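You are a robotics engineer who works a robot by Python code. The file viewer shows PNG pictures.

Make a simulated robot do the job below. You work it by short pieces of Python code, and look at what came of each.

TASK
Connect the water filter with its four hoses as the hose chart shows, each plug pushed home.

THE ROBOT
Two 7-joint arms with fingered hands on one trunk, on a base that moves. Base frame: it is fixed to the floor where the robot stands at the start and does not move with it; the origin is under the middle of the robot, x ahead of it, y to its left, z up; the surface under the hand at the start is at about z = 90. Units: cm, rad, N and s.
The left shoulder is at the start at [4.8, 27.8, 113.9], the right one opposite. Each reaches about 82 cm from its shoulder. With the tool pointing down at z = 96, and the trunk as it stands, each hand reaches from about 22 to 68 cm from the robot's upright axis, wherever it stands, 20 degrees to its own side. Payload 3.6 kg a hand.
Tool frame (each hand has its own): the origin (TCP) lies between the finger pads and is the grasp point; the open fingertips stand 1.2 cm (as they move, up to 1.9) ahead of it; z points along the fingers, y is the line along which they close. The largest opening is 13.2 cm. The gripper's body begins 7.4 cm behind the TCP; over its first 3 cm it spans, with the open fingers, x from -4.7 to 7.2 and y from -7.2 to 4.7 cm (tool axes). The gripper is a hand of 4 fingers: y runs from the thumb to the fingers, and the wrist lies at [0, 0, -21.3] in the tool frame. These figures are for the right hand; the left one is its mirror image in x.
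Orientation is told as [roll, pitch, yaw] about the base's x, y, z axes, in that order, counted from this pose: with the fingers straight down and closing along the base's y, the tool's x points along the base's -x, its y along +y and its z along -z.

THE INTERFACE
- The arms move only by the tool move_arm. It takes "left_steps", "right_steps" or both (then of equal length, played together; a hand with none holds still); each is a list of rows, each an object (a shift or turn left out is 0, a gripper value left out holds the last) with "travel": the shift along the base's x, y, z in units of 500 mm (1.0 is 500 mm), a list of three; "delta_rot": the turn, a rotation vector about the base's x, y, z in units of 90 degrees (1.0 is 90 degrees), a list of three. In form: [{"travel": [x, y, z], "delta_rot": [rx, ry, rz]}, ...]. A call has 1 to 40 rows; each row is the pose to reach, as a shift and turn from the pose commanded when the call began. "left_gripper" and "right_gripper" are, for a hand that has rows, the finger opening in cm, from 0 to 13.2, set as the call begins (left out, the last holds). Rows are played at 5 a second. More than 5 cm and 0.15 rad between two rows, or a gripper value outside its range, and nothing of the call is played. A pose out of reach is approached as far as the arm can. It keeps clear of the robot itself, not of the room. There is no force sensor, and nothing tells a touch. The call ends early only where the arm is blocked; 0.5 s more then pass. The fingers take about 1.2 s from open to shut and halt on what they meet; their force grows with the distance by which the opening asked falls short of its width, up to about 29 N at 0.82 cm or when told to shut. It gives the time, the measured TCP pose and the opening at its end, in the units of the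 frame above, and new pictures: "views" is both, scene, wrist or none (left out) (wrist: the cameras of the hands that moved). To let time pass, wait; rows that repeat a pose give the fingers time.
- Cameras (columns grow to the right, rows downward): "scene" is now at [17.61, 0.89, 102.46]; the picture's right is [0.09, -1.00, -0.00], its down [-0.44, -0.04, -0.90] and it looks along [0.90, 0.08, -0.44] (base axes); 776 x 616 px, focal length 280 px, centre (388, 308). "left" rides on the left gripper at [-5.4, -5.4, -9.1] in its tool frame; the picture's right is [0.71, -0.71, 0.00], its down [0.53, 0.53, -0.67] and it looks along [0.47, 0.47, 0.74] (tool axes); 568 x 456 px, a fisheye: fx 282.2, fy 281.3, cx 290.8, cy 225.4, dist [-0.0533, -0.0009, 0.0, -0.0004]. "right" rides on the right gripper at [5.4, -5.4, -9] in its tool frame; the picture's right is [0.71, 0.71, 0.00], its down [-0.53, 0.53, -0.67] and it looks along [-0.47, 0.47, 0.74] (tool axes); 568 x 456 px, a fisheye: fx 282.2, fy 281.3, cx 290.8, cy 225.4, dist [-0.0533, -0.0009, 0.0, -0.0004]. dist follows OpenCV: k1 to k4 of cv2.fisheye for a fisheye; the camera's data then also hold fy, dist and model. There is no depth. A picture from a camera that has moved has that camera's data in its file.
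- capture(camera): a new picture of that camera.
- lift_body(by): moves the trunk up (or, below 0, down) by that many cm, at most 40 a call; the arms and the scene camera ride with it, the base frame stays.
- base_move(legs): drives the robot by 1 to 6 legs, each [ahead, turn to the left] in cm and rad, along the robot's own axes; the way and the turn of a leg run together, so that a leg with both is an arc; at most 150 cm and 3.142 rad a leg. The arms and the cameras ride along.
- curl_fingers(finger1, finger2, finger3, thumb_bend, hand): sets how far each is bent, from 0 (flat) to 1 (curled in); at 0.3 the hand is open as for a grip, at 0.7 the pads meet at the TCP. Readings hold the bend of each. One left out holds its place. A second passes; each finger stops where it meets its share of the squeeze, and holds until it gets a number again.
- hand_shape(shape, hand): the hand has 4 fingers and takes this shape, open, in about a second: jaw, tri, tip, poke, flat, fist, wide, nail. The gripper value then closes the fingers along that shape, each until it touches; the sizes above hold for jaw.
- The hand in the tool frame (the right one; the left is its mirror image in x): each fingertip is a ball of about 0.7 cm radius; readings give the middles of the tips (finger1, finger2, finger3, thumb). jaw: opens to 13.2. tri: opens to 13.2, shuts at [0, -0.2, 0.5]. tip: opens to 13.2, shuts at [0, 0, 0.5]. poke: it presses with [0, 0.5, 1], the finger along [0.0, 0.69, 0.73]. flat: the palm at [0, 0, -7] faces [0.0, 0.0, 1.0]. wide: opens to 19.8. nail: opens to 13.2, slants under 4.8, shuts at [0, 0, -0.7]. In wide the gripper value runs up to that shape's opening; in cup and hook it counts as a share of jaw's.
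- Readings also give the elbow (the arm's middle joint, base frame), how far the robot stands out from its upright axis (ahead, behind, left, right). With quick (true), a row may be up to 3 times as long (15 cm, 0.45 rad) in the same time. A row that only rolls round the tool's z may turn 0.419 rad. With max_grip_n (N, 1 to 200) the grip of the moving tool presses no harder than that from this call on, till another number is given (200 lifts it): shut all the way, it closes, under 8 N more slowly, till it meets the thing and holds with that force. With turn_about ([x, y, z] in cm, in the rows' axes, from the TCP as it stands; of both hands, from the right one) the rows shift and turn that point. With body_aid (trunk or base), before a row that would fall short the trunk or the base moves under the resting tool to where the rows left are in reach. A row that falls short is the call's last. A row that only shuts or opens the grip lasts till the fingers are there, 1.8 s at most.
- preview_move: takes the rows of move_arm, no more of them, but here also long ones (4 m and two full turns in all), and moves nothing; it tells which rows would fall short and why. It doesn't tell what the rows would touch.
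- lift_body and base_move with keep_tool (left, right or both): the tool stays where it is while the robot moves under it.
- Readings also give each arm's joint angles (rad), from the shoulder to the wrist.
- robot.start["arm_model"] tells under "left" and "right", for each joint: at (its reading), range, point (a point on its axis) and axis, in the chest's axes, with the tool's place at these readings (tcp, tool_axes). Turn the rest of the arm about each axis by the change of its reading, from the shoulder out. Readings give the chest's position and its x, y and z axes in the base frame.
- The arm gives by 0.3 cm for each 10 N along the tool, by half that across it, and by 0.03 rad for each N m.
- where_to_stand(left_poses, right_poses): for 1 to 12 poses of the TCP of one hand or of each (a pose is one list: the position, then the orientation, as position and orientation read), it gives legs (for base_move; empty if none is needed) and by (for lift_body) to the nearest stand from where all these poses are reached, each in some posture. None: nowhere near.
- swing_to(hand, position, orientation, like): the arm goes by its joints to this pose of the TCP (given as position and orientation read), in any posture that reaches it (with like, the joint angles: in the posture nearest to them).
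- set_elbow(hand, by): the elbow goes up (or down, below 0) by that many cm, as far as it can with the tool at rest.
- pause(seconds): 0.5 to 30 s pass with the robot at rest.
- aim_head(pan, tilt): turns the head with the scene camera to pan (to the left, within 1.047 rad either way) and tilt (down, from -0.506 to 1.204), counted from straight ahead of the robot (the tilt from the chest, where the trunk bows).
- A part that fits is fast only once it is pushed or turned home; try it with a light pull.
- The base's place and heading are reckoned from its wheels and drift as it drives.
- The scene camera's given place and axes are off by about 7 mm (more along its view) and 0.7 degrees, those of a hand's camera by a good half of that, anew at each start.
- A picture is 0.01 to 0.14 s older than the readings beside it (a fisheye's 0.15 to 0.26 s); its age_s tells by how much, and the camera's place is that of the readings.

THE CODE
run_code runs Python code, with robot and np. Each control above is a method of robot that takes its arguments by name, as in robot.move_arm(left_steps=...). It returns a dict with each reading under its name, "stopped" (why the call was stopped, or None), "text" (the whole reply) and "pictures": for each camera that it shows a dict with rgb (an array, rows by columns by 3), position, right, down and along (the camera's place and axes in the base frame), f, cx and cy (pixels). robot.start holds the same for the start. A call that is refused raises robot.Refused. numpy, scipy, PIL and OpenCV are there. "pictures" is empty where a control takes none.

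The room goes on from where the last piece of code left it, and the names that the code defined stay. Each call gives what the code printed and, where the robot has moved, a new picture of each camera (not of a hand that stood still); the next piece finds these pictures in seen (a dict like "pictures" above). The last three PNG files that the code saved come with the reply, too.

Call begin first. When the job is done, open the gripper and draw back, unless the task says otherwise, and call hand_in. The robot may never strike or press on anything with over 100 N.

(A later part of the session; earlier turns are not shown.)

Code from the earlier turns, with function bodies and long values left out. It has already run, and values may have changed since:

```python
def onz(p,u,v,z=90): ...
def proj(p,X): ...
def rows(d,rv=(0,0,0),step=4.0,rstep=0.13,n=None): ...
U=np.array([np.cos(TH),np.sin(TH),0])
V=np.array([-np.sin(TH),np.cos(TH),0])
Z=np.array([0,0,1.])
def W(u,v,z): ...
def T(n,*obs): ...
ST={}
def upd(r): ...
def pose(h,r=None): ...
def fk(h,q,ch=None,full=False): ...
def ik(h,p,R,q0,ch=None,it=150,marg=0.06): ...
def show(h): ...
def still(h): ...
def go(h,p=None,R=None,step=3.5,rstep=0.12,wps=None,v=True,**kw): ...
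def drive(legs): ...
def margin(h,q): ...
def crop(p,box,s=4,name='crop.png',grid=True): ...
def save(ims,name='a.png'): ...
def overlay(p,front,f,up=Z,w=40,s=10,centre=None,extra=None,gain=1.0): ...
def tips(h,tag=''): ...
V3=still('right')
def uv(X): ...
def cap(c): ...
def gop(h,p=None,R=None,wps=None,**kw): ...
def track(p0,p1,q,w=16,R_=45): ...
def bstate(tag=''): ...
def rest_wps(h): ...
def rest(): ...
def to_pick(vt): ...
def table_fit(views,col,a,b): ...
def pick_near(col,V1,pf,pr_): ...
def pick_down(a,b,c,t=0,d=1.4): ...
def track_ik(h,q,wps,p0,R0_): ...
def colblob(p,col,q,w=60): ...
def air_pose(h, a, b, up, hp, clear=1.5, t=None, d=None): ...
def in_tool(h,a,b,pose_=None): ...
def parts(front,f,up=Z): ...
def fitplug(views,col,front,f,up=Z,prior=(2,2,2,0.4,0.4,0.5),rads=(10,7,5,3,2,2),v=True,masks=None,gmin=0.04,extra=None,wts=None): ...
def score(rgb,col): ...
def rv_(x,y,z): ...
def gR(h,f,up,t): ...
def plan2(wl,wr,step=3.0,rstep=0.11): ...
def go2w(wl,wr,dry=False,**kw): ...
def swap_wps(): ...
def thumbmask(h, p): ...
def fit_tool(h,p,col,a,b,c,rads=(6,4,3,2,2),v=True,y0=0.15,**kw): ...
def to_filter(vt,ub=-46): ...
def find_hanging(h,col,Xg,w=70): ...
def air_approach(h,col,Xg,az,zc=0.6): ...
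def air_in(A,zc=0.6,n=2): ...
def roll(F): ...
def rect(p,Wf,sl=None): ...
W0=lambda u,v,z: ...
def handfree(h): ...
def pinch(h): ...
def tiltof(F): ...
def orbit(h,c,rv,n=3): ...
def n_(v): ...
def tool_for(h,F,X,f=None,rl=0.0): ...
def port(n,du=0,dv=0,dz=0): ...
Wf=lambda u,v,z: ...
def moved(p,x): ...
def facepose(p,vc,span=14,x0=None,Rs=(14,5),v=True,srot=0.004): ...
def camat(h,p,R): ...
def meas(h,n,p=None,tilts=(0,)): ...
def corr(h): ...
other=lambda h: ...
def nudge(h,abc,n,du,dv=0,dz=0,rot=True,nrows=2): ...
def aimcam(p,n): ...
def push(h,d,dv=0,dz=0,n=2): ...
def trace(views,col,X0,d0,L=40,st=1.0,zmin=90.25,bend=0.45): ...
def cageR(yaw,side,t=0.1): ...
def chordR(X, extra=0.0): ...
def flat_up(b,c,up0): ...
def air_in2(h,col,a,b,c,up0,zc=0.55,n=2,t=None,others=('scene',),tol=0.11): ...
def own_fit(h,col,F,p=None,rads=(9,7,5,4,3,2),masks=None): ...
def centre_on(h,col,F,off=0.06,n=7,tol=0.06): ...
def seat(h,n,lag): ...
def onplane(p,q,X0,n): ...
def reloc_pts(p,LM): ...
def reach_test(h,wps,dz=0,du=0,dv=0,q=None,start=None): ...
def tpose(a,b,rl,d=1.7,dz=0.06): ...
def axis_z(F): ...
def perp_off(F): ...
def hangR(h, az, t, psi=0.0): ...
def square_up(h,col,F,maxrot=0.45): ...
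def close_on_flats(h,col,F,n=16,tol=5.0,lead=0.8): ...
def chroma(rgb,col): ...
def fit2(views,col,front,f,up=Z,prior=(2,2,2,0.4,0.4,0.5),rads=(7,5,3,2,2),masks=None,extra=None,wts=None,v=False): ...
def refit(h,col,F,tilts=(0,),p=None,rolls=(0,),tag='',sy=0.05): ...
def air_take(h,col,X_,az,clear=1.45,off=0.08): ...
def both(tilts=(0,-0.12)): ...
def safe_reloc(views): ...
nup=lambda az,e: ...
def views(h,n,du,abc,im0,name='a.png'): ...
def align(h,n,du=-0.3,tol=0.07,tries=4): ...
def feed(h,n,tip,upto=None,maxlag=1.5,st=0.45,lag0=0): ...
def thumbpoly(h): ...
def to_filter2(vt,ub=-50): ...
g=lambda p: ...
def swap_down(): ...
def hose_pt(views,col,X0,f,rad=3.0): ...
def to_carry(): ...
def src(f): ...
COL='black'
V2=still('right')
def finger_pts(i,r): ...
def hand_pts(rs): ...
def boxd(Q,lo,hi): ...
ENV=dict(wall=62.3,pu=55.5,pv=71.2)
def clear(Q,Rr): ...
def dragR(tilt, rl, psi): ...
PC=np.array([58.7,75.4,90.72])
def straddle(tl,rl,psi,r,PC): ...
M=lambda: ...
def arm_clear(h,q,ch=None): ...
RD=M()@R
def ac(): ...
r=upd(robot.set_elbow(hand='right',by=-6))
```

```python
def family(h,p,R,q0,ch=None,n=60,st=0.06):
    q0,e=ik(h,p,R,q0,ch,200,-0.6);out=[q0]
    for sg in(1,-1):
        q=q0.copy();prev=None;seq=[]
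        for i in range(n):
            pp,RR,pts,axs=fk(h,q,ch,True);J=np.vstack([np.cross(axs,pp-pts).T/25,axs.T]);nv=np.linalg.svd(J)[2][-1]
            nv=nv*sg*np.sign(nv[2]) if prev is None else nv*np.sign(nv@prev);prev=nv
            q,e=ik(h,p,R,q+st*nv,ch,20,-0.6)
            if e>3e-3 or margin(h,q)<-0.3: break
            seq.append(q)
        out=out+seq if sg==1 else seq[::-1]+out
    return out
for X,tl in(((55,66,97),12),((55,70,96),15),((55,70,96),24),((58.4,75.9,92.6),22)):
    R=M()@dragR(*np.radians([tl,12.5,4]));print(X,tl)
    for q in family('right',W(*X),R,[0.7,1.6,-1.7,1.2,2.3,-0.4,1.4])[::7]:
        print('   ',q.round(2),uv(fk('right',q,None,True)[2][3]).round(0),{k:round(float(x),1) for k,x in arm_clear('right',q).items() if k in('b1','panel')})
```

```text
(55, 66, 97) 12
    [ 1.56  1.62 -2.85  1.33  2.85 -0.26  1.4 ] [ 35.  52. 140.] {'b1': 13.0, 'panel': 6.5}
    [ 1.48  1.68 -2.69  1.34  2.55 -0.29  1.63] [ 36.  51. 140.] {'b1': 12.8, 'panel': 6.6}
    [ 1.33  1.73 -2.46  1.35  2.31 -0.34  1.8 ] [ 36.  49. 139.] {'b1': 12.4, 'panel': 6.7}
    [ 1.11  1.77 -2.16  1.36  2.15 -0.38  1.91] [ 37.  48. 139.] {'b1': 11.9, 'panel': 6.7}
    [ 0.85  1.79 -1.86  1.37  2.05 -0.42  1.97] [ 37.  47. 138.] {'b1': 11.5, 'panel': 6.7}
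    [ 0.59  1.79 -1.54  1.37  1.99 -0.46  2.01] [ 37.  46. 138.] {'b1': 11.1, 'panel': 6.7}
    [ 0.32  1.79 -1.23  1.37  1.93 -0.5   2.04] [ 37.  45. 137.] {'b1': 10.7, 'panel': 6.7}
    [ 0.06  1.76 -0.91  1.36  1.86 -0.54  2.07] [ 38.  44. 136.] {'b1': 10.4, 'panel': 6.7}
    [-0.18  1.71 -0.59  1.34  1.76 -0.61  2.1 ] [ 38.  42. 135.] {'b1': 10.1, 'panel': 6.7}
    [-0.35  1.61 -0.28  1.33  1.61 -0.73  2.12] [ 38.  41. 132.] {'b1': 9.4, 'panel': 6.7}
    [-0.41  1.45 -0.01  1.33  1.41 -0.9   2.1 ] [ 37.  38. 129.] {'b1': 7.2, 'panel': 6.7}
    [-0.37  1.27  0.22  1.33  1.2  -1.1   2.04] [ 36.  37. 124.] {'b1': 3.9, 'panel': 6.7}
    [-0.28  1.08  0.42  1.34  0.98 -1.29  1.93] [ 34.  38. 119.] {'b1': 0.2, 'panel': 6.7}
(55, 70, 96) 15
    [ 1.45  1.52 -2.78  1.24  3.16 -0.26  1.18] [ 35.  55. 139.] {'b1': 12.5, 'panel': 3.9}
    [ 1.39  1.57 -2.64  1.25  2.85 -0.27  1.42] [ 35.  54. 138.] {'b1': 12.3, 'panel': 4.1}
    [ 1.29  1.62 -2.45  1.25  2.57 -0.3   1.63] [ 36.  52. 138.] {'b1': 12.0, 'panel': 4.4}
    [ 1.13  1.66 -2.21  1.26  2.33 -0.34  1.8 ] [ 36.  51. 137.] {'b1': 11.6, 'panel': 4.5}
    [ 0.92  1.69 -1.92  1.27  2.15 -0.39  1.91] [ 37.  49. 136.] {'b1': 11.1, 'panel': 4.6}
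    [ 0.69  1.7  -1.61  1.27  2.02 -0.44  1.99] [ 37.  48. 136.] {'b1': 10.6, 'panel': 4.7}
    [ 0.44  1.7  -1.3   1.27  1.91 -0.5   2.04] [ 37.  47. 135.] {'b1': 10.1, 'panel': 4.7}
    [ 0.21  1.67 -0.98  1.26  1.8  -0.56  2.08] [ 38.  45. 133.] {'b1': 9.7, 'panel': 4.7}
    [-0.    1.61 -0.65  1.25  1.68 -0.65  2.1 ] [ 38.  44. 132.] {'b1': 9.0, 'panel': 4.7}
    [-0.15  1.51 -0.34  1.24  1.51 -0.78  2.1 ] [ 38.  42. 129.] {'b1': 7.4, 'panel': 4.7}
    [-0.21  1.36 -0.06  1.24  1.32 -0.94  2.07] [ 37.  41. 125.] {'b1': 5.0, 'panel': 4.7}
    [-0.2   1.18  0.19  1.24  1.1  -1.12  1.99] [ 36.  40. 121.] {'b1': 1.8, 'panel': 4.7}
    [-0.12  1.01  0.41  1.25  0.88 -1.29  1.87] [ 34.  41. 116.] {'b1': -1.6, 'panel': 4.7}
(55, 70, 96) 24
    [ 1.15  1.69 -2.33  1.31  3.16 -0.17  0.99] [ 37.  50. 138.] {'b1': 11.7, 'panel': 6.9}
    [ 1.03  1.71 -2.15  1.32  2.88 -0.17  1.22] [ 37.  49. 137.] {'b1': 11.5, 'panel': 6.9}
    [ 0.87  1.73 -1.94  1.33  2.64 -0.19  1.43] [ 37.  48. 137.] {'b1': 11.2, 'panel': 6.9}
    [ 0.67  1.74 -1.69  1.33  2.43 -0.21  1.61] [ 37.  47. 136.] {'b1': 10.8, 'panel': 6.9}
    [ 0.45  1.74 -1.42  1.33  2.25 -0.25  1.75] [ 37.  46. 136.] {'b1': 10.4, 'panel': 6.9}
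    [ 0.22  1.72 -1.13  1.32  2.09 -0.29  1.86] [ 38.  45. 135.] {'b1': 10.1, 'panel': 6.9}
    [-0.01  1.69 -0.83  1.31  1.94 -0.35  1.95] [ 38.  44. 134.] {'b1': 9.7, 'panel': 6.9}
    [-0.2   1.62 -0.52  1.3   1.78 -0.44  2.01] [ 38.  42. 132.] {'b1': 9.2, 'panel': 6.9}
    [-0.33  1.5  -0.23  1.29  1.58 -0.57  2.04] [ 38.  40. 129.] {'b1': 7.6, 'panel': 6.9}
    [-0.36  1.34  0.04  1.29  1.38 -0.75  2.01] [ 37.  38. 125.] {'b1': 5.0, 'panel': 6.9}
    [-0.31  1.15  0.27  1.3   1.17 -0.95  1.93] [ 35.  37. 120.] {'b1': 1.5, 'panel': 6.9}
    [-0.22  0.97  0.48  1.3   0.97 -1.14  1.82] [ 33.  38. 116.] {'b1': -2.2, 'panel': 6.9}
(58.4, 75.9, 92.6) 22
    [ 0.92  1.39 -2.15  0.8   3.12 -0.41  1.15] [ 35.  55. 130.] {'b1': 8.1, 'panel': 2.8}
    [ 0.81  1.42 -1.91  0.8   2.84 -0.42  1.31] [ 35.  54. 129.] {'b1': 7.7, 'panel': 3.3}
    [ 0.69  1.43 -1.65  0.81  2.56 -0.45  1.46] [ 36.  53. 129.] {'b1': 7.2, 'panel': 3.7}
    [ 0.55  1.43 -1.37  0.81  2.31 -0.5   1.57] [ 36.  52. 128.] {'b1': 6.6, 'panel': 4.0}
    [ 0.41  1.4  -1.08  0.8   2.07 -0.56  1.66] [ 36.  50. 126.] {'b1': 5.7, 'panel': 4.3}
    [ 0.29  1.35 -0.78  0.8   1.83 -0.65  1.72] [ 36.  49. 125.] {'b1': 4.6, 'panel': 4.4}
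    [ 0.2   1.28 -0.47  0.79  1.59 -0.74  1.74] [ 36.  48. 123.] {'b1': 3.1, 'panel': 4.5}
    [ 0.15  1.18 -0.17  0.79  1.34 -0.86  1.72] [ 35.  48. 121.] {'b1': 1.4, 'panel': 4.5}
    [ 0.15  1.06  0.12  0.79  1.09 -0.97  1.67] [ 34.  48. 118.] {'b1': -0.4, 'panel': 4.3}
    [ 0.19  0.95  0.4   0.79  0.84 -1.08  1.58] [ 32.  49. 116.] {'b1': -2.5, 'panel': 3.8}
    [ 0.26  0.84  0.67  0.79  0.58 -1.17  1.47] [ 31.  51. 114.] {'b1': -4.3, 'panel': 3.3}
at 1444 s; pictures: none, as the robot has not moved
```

```python
r=upd(robot.set_elbow(hand='right',by=5));show('right')
DR=lambda tl:M()@dragR(*np.radians([tl,12.5,4]))
gop('right',wps=[(W(53,61,101),DR(12)),(W(55,66,97),DR(10))],step=2,rstep=0.08);ac()
```

```text
right uvz [ 51.62  59.96 102.95] rpy [-0.2   0.5  -2.42] q [ 1.45  2.25 -2.38  1.74  1.94 -0.22  1.81] elb [ 34.85  33.89 142.36] stop None
right uvz [54.95 66.09 96.82] rpy [ 0.03  0.28 -2.4 ] q [ 1.12  1.76 -2.15  1.35  2.11 -0.43  1.95] elb [ 37.06  47.93 138.27] stop None
{'b1': 11.8, 'tap': 11.4, 'panel': 6.2, 'wall': 7.9}
at 1448 s; pictures: scene, right
```

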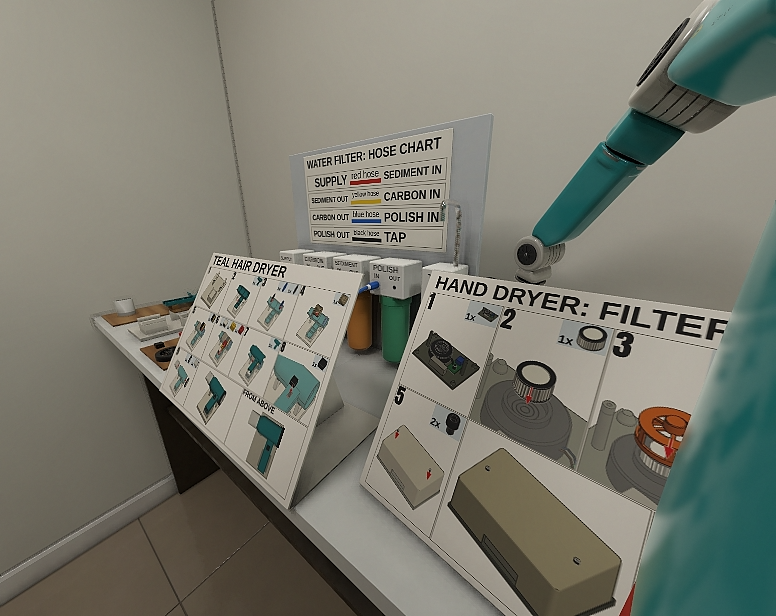

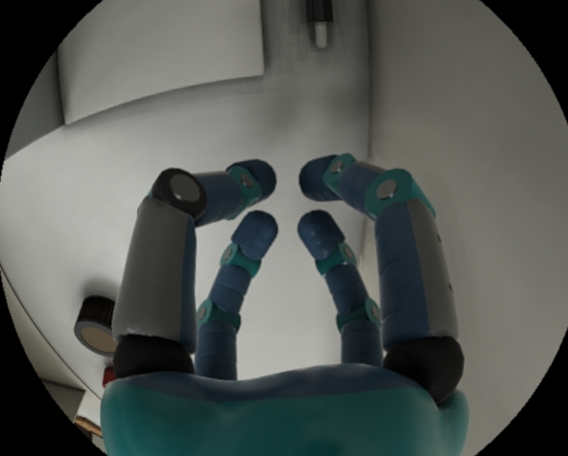

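```python
r=upd(robot.set_elbow(hand='right',by=-3));show('right');ac()
gop('right',W(55.5,70,95.5),DR(22),step=1.5,rstep=0.07);ac();upd(robot.pause(seconds=0.5));V2=still('right')
gop('right',W(57,73.5,95.0),DR(24),step=1.5,rstep=0.07);ac();upd(robot.pause(seconds=0.5));V3=still('right')
print(proj(V2,W(*PC)),proj(V3,W(*PC)))
save([crop(g(V2),(220,20,420,220),4,None),crop(g(V3),(220,60,420,260),4,None)])
```

```text
right uvz [54.94 66.13 96.83] rpy [ 0.03  0.27 -2.4 ] q [ 0.14  1.75 -0.98  1.34  1.83 -0.59  2.09] elb [ 37.4   44.22 135.78] stop None
{'b1': 10.5, 'tap': 11.4, 'panel': 6.1, 'wall': 7.9}
right uvz [55.67 70.11 95.66] rpy [-0.11  0.42 -2.41] q [ 0.09  1.68 -0.93  1.28  1.93 -0.39  1.96] elb [ 37.96  44.15 133.67] stop None
{'b1': 9.8, 'tap': 11.9, 'panel': 6.7, 'wall': 7.5}
right uvz [56.81 73.47 94.97] rpy [-0.14  0.45 -2.41] q [ 0.17  1.55 -0.87  1.1   1.95 -0.48  1.83] elb [ 37.78  45.78 130.12] stop None
{'b1': 8.2, 'tap': 11.2, 'panel': 5.9, 'wall': 6.0}
[313.6   89.79] [302.78 154.63]
at 1454 s; pictures: scene, right, a.png
```

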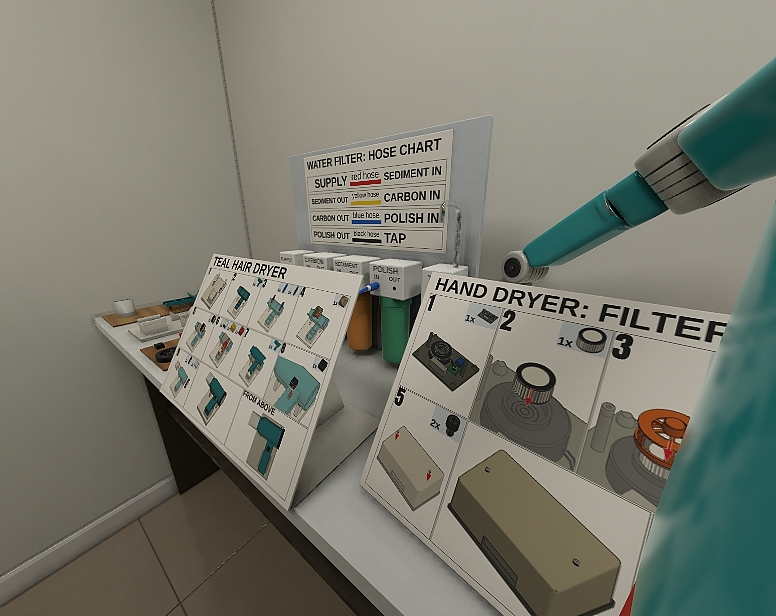

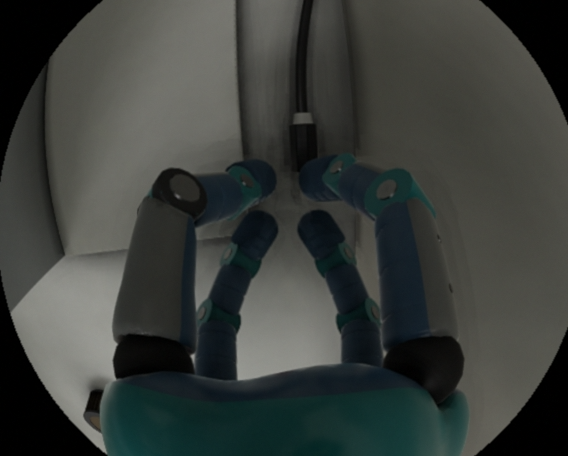

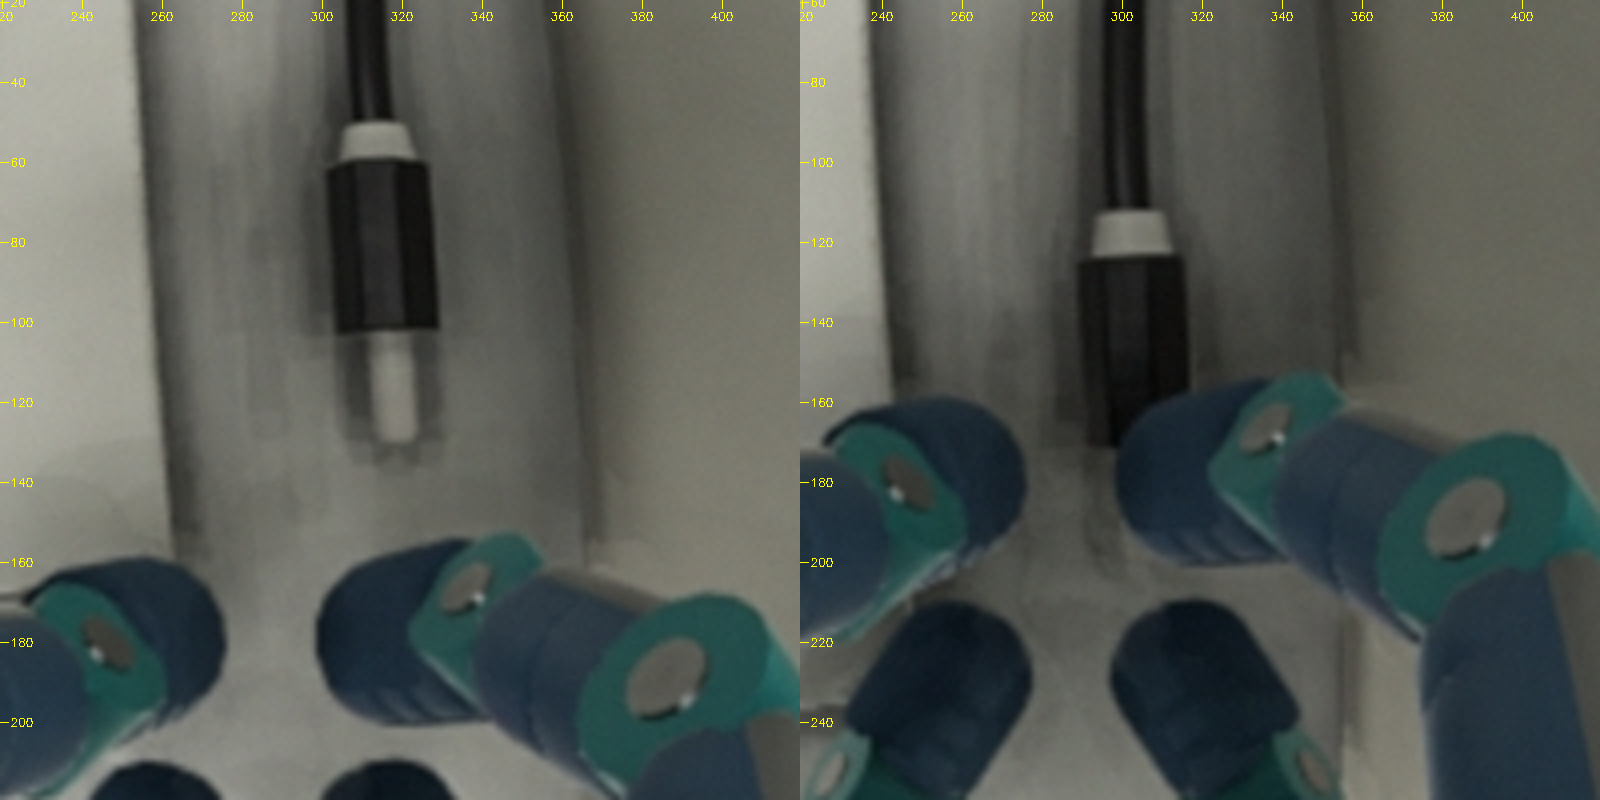

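```python
T('rear top',(V2,314,59.5),(V3,302.5,123.5))
print('rear',uv(onz(V2,314,60.5,91.0)),uv(onz(V3,302.3,124.2,91.0)),'front',uv(onz(V2,316.3,102.3,91.0)),uv(onz(V3,304,171,91.0)))
print('wall',uv(onz(V2,363,70,90)),uv(onz(V2,368,140,90)),uv(onz(V3,353,100,90)),uv(onz(V3,357,220,90)))
print('plate',uv(onz(V2,255,60,91)),uv(onz(V2,261,140,91)),uv(onz(V3,238,90,91)),uv(onz(V3,241,140,91)))
T('plate corner',(V2,63,133),(V3,64,256)) if 0 else None
a=onz(V2,316.3,102.3,90.72);b=-V
a,b,c=fitplug([V2],COL,a,b,Z,prior=(2,2,0.002,0.002,0.4,0.1),rads=(5,3,2,2),gmin=0.015);print(uv(a),b@U,b@V)
save([overlay(H,a,b,c,centre=a-1.3*b,s=6,w=50,gain=2) for H in(V2,V3)])
```

```text
rear top [58.58 77.11 91.59] [0.02, 0.02]
rear [58.79 77.19 91.  ] [58.71 77.1  91.  ] front [58.71 74.61 91.  ] [58.64 74.51 91.  ]
wall [62.41 76.93 90.  ] [62.42 72.16 90.  ] [62.28 78.61 90.  ] [62.29 70.92 90.  ]
plate [55.46 77.32 91.  ] [55.42 72.69 91.  ] [55.42 79.23 91.  ] [55.39 76.51 91.  ]
fit n [72] med 0.07 collar 0.00 dx [ 0.04  0.03 -0.    0.   -0.02  0.27]
[58.8  74.68 90.72] -0.0184235214367588 -0.9998302722425159
at 1454 s; pictures: a.png
```

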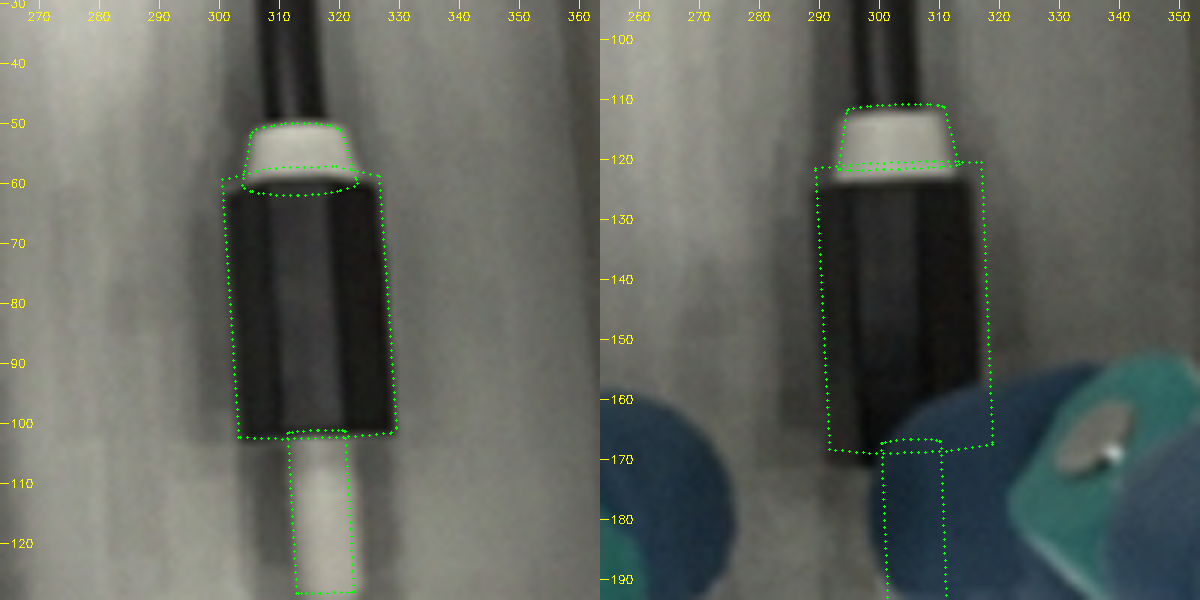

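```python
PC=np.array([58.72,76.0,90.72]);ENV.update(wall=62.3,pu=55.4,pv=71.0)
t,R,t2,t3=straddle(24,12.5,4,1.56,PC);RD=M()@R;print(t,t2,t3)
P,Rr=hand_pts([1.56]*4);print(clear(P@R.T+t,Rr))
gop('right',wps=[(W(*t)+1.6*Z-0.2*U,RD)],step=1.0);upd(robot.pause(seconds=0.6));ac()
go('right',W(*t)+0.7*Z,RD,step=0.5);upd(robot.pause(seconds=0.6));tips('right');V4=cap('right')
save([crop(np.clip(V4['rgb']*2.2,0,255).astype(np.uint8),(210,130,400,290),5,None)])
```

```text
[58.36 76.82 92.6 ] [59.57 75.92 91.95] [57.42 76.08 91.48]
{'wall': np.float64(0.8141051984621595), 'table': np.float64(0.6962111784874037), 'plate': np.float64(0.38884829112938646), 'panel': np.float64(4.914748496272175)}
right uvz [58.08 76.73 94.33] rpy [-0.14  0.45 -2.41] q [ 0.31  1.42 -0.85  0.87  1.92 -0.59  1.72] elb [ 36.7   48.8  126.83] stop None
{'b1': 6.1, 'tap': 9.7, 'panel': 4.5, 'wall': 4.7}
right uvz [58.47 76.8  93.06] rpy [-0.14  0.45 -2.41] q [ 0.32  1.37 -0.84  0.8   1.93 -0.61  1.67] elb [ 36.4   49.42 125.48] stop None
 bend [0.64, 0.65, 0.64, 0.64] f2 [-0.01  1.62  0.47] th [-0.06 -1.58  0.49] dist 3.20 f1 [1.54 0.01 0.43] f3 [-1.5  -0.04  0.45] open 1.83
at 1458 s; pictures: scene, right, a.png
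```

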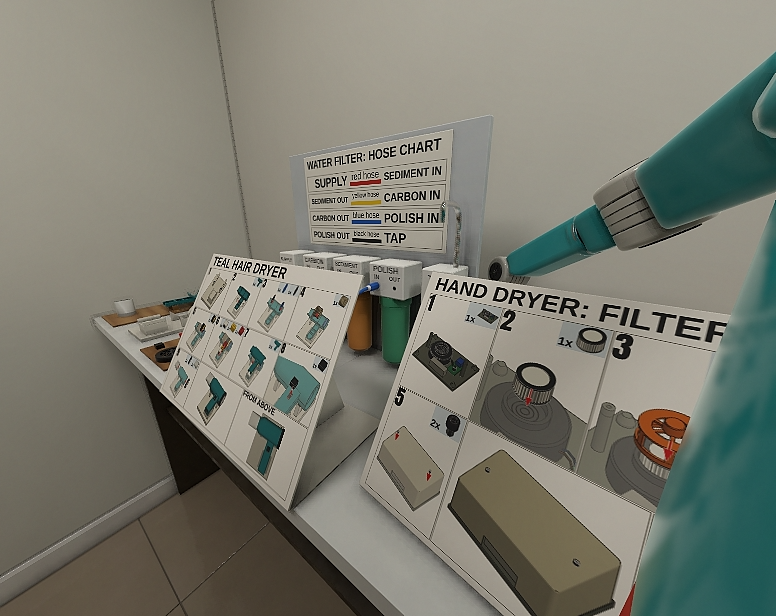

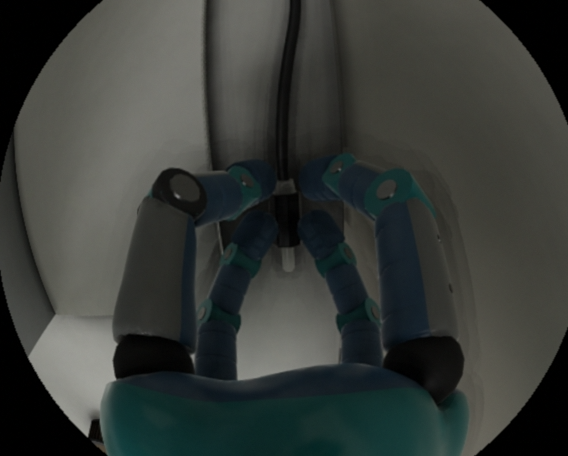

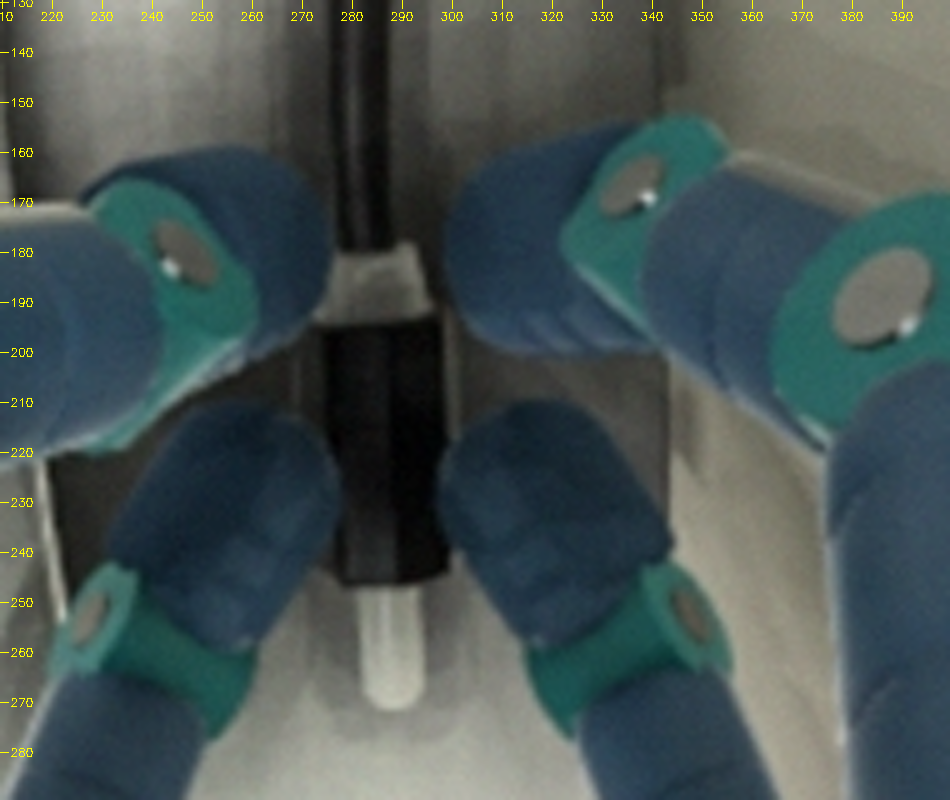

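```python
p0=pose('right')[0].copy();ft0=np.array(ST['right_fingertips']);cmd=np.zeros(3)
for i,d in enumerate([0.06*U+0.25*V-0.35*Z,0.03*U-0.2*Z,0.03*U-0.15*Z,0.02*U-0.15*Z,0.02*U-0.15*Z]):
    upd(robot.move_arm(right_steps=rows(d,n=2)));upd(robot.pause(seconds=0.5));cmd+=d
    ft=np.array(ST['right_fingertips']);lag=pose('right')[0]-p0-cmd
    print(uv(pose('right')[0]),'lag',(M().T@lag).round(2),'df2',(ft-ft0)[1].round(2),'df3',(ft-ft0)[2].round(2),ST['stopped'])
    if lag[2]>0.22 or np.linalg.norm((ft-ft0)[1:3],axis=1).min()>0.13: break
V4=cap('right')
save([crop(np.clip(V4['rgb']*2.2,0,255).astype(np.uint8),(210,130,400,290),5,None)])
```

```text
[58.48 77.13 92.92] lag [-0.06  0.08  0.17] df2 [0. 0. 0.] df3 [0. 0. 0.] None
[58.69 77.03 92.72] lag [ 0.12 -0.02  0.17] df2 [0. 0. 0.] df3 [0. 0. 0.] None
[58.58 77.17 92.57] lag [-0.02  0.12  0.17] df2 [ 0.04 -0.04 -0.01] df3 [0. 0. 0.] None
[58.67 77.1  92.38] lag [0.05 0.04 0.13] df2 [0.08 0.1  0.  ] df3 [0. 0. 0.] None
[58.67 77.14 92.36] lag [0.02 0.09 0.26] df2 [-0.03  0.01  0.05] df3 [0. 0. 0.] None
at 1464 s; pictures: scene, right, a.png
```

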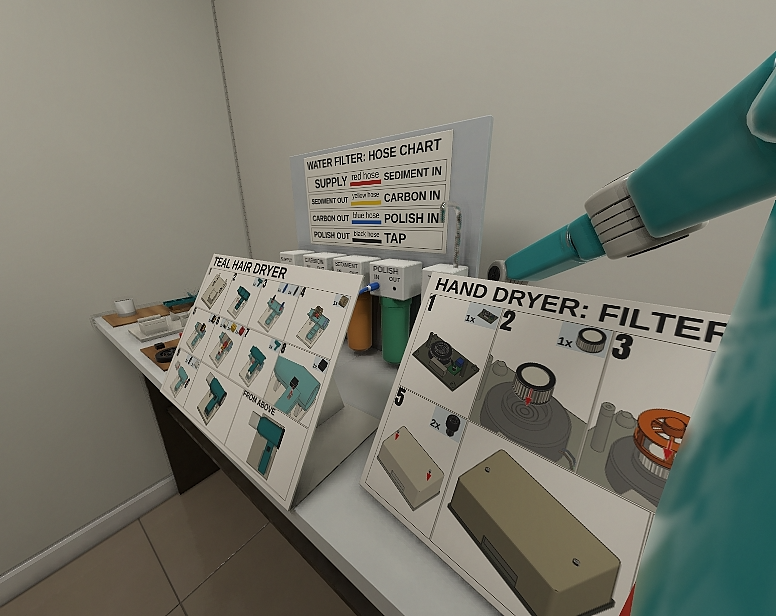

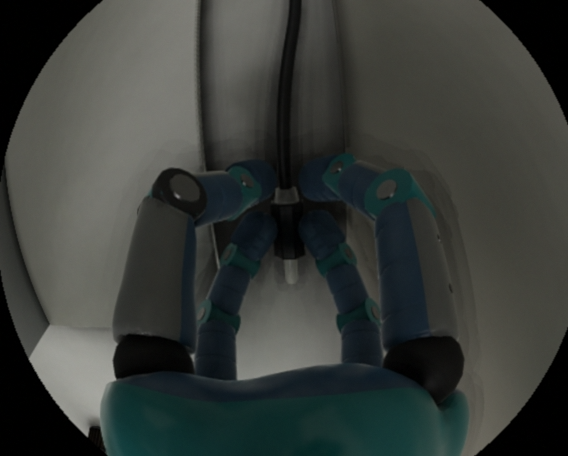

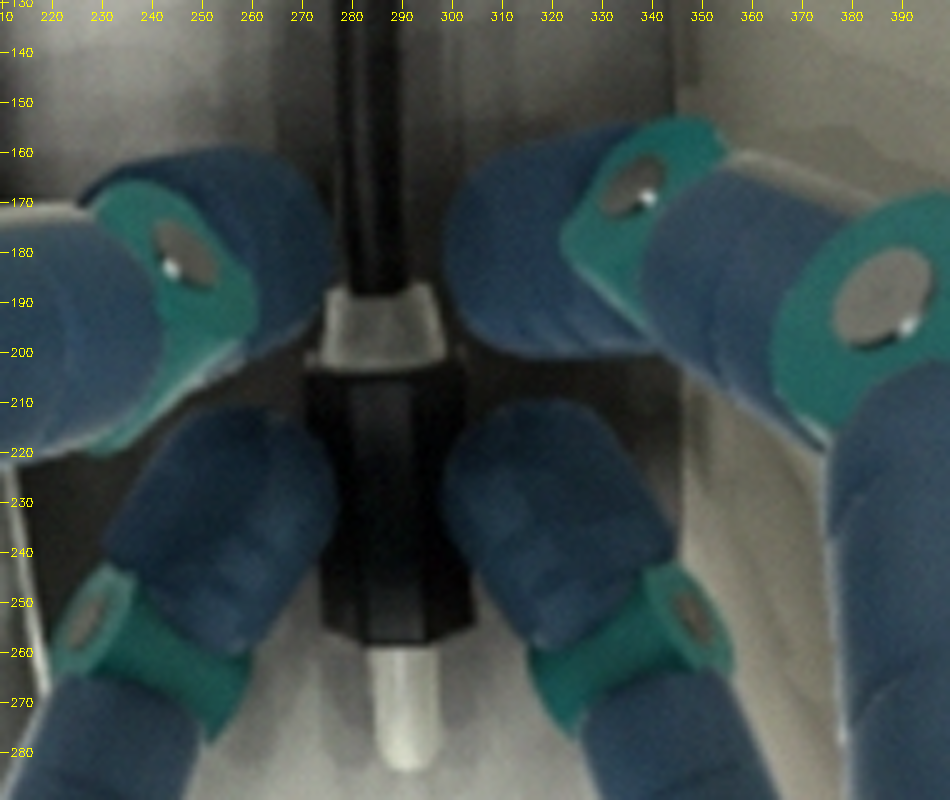

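```python
gg=lambda p,k=2.2:np.clip(p['rgb']*k,0,255).astype(np.uint8)
upd(robot.move_arm(right_steps=rows(-0.15*Z,n=1)));show('right')
upd(robot.move_arm(right_steps=rows(-2.5*V-0.1*U,n=6)));upd(robot.pause(seconds=0.5));show('right');tips('right')
V5=cap('right');save([crop(gg(V5),(210,130,400,290),5,None)])
```

```text
right uvz [58.6  77.1  92.28] rpy [-0.14  0.45 -2.41] q [ 0.35  1.32 -0.83  0.72  1.93 -0.62  1.62] elb [ 35.93  50.34 123.92] stop None
right uvz [58.49 74.52 92.32] rpy [-0.14  0.45 -2.41] q [ 0.23  1.39 -0.81  0.86  1.95 -0.56  1.66] elb [ 36.88  47.59 125.81] stop None
 bend [0.64, 0.64, 0.64, 0.64] f2 [0.03 1.57 0.51] th [-0.06 -1.58  0.49] dist 3.15 f1 [1.54 0.01 0.43] f3 [-1.5  -0.04  0.45] open 1.87
at 1467 s; pictures: scene, right, a.png
```

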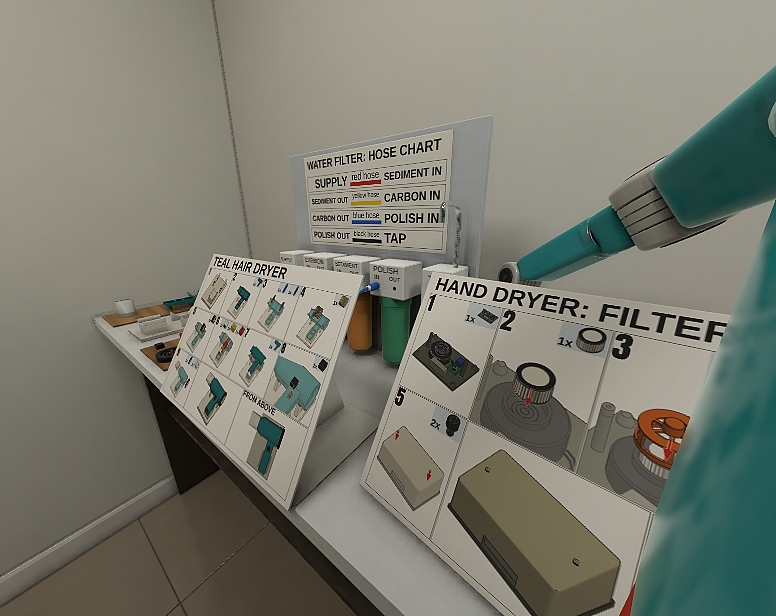

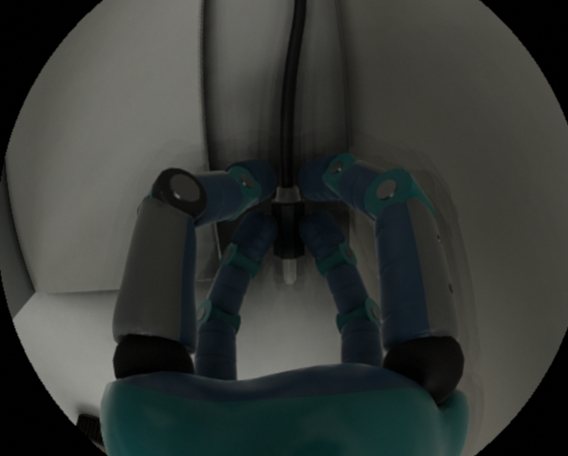

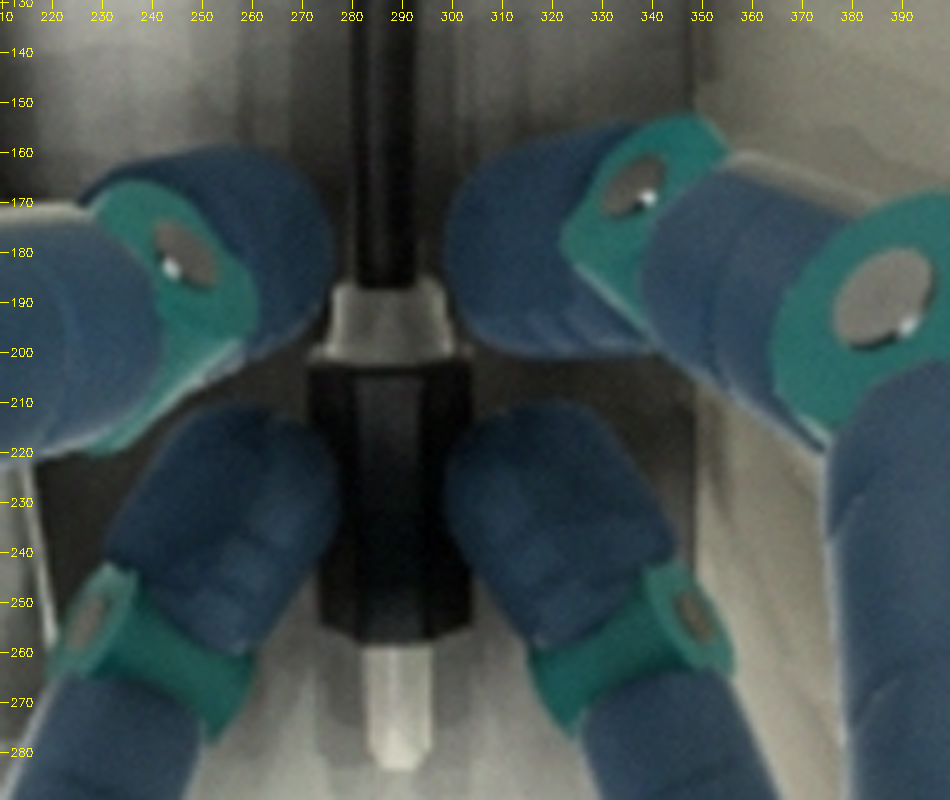

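```python
ims=[]
for d,n in((-6*V-0.2*U,8),(-7*V-1.6*U,8)):
    upd(robot.move_arm(right_steps=rows(d,n=n)));upd(robot.pause(seconds=0.5));show('right');ac()
    V5=cap('right');ims.append(crop(gg(V5,1.8),(210,130,400,290),4,None))
save(ims)
```

```text
right uvz [58.22 68.56 92.3 ] rpy [-0.14  0.45 -2.41] q [-0.04  1.51 -0.71  1.06  2.08 -0.43  1.63] elb [ 37.64  43.02 128.64] stop None
{'b1': 7.2, 'tap': 15.5, 'panel': 10.3, 'wall': 4.7}
right uvz [56.75 61.6  92.25] rpy [-0.15  0.45 -2.41] q [-0.45  1.61 -0.51  1.27  2.29 -0.26  1.49] elb [ 37.97  38.61 132.37] stop None
{'b1': 9.4, 'tap': 20.0, 'panel': 15.2, 'wall': 6.2}
at 1472 s; pictures: scene, right, a.png
```

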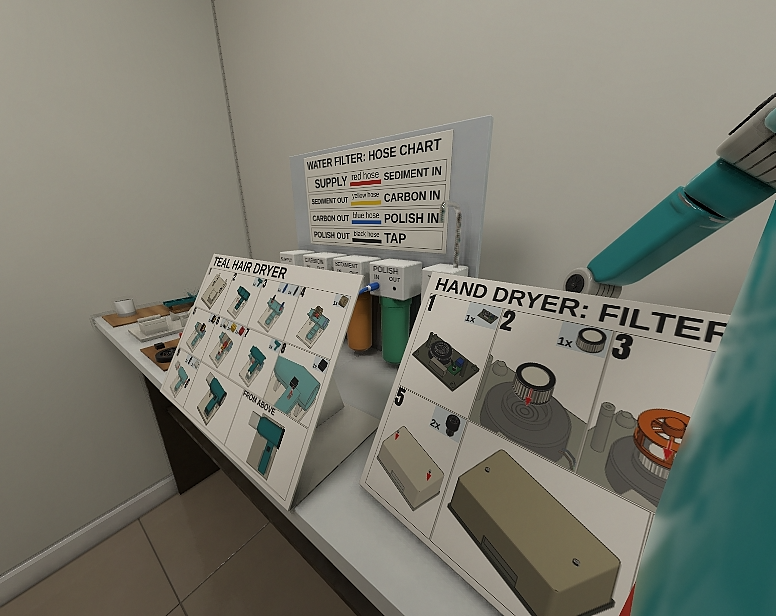

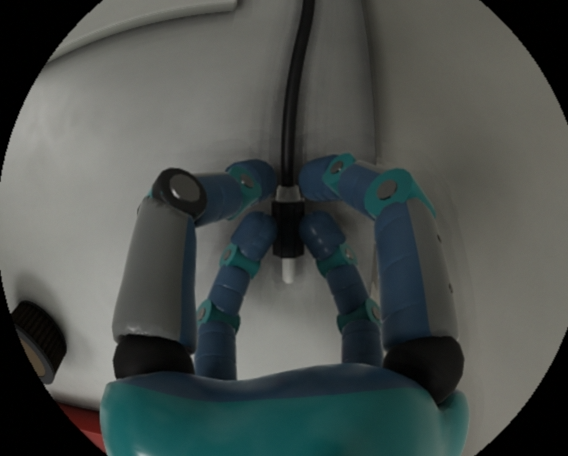

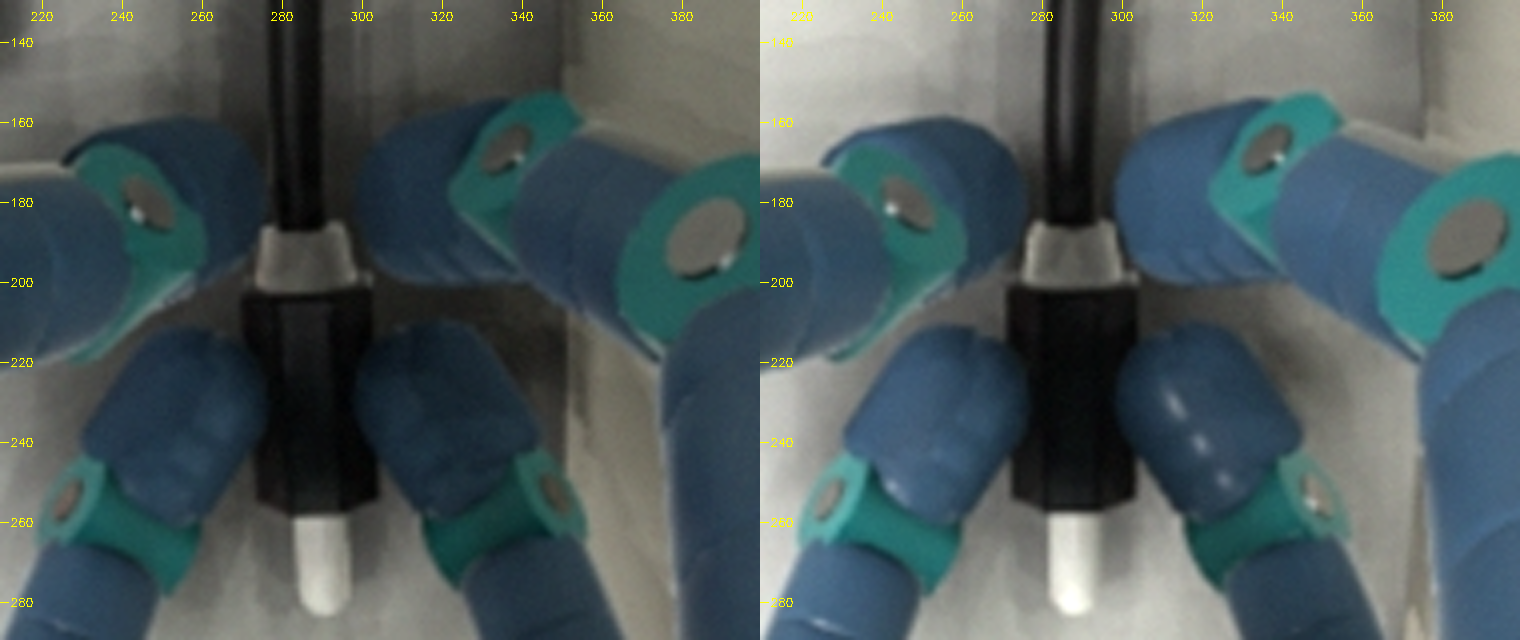

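```python
drive([[-15,0]]);show('right');ac();upd(robot.pause(seconds=0.5))
V5=cap('right');save([crop(gg(V5,1.5),(210,130,400,290),4,None)])
```

```text
base None [-21.54  23.72   1.58]
right uvz [56.96 46.61 92.41] rpy [-0.14  0.45 -2.4 ] q [-0.45  1.61 -0.51  1.27  2.29 -0.26  1.49] elb [ 38.07  23.74 131.83] stop None
{'b1': 9.8, 'tap': 33.7, 'panel': 29.4, 'wall': 5.8}
at 1474 s; pictures: scene, right, left, a.png
```

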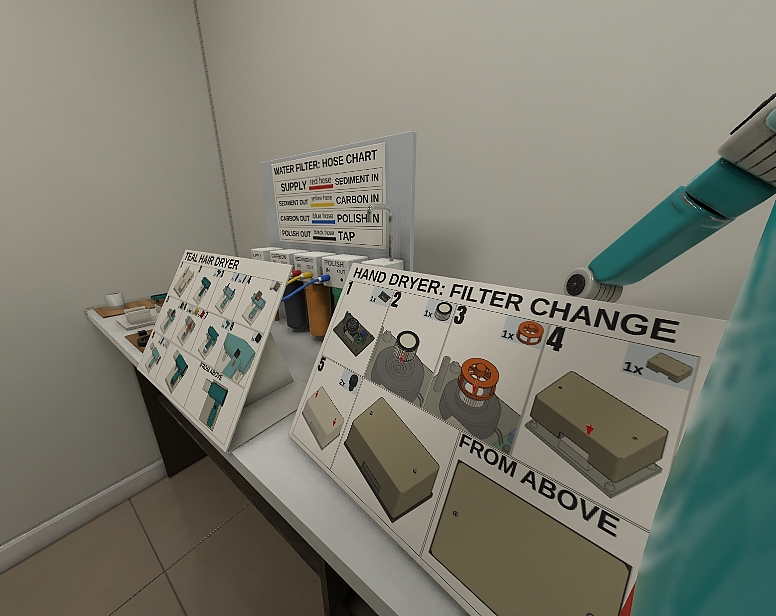

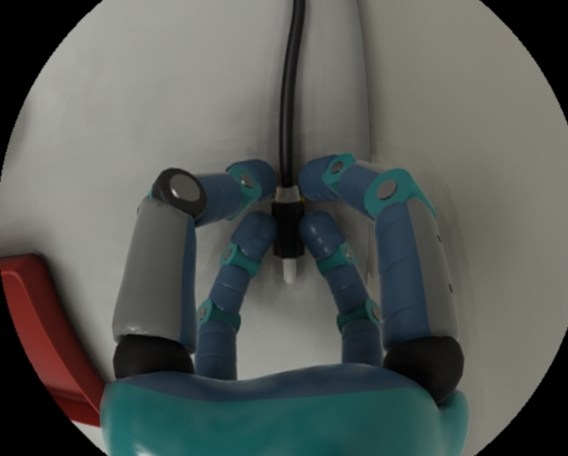

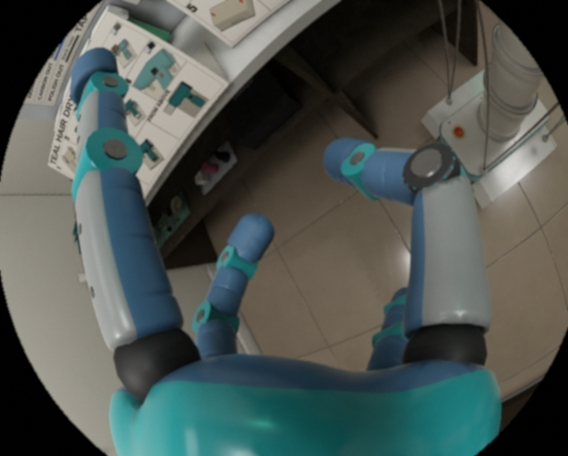

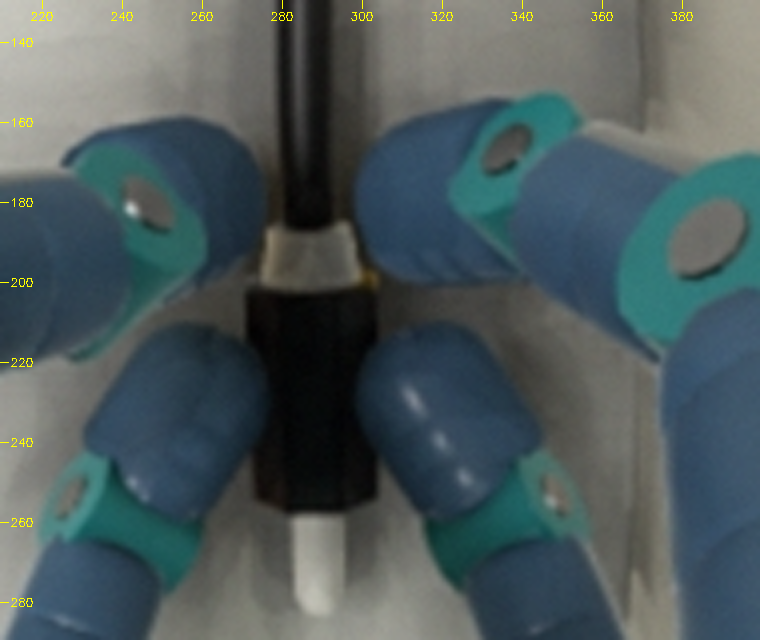

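```python
ims=[]
for d,L in((-1.5*U-1*V,-13),(-3.0*U-1.0*V,-12)):
    upd(robot.move_arm(right_steps=rows(d,n=5)));show('right')
    drive([[L,0]]);show('right');upd(robot.pause(seconds=0.5))
    V5=cap('right');ims.append(crop(gg(V5,1.3),(210,130,400,290),4,None))
save(ims)
```

```text
right uvz [55.38 45.38 92.18] rpy [-0.14  0.45 -2.41] q [-0.55  1.65 -0.48  1.37  2.31 -0.18  1.51] elb [ 38.18  23.35 133.89] stop None
base None [-21.6   10.76   1.58]
right uvz [55.19 32.45 92.23] rpy [-0.14  0.45 -2.4 ] q [-0.55  1.65 -0.48  1.37  2.32 -0.18  1.51] elb [ 37.81  10.51 133.62] stop None
right uvz [52.29 31.36 92.25] rpy [-0.14  0.45 -2.4 ] q [-0.61  1.74 -0.53  1.53  2.33 -0.03  1.57] elb [ 37.76  11.11 136.29] stop None
base None [-20.95  -0.55   1.58]
right uvz [52.41 19.55 92.23] rpy [-0.14  0.45 -2.4 ] q [-0.61  1.74 -0.53  1.53  2.33 -0.03  1.57] elb [ 38.21  -0.78 136.08] stop None
at 1482 s; pictures: scene, right, left, a.png
```

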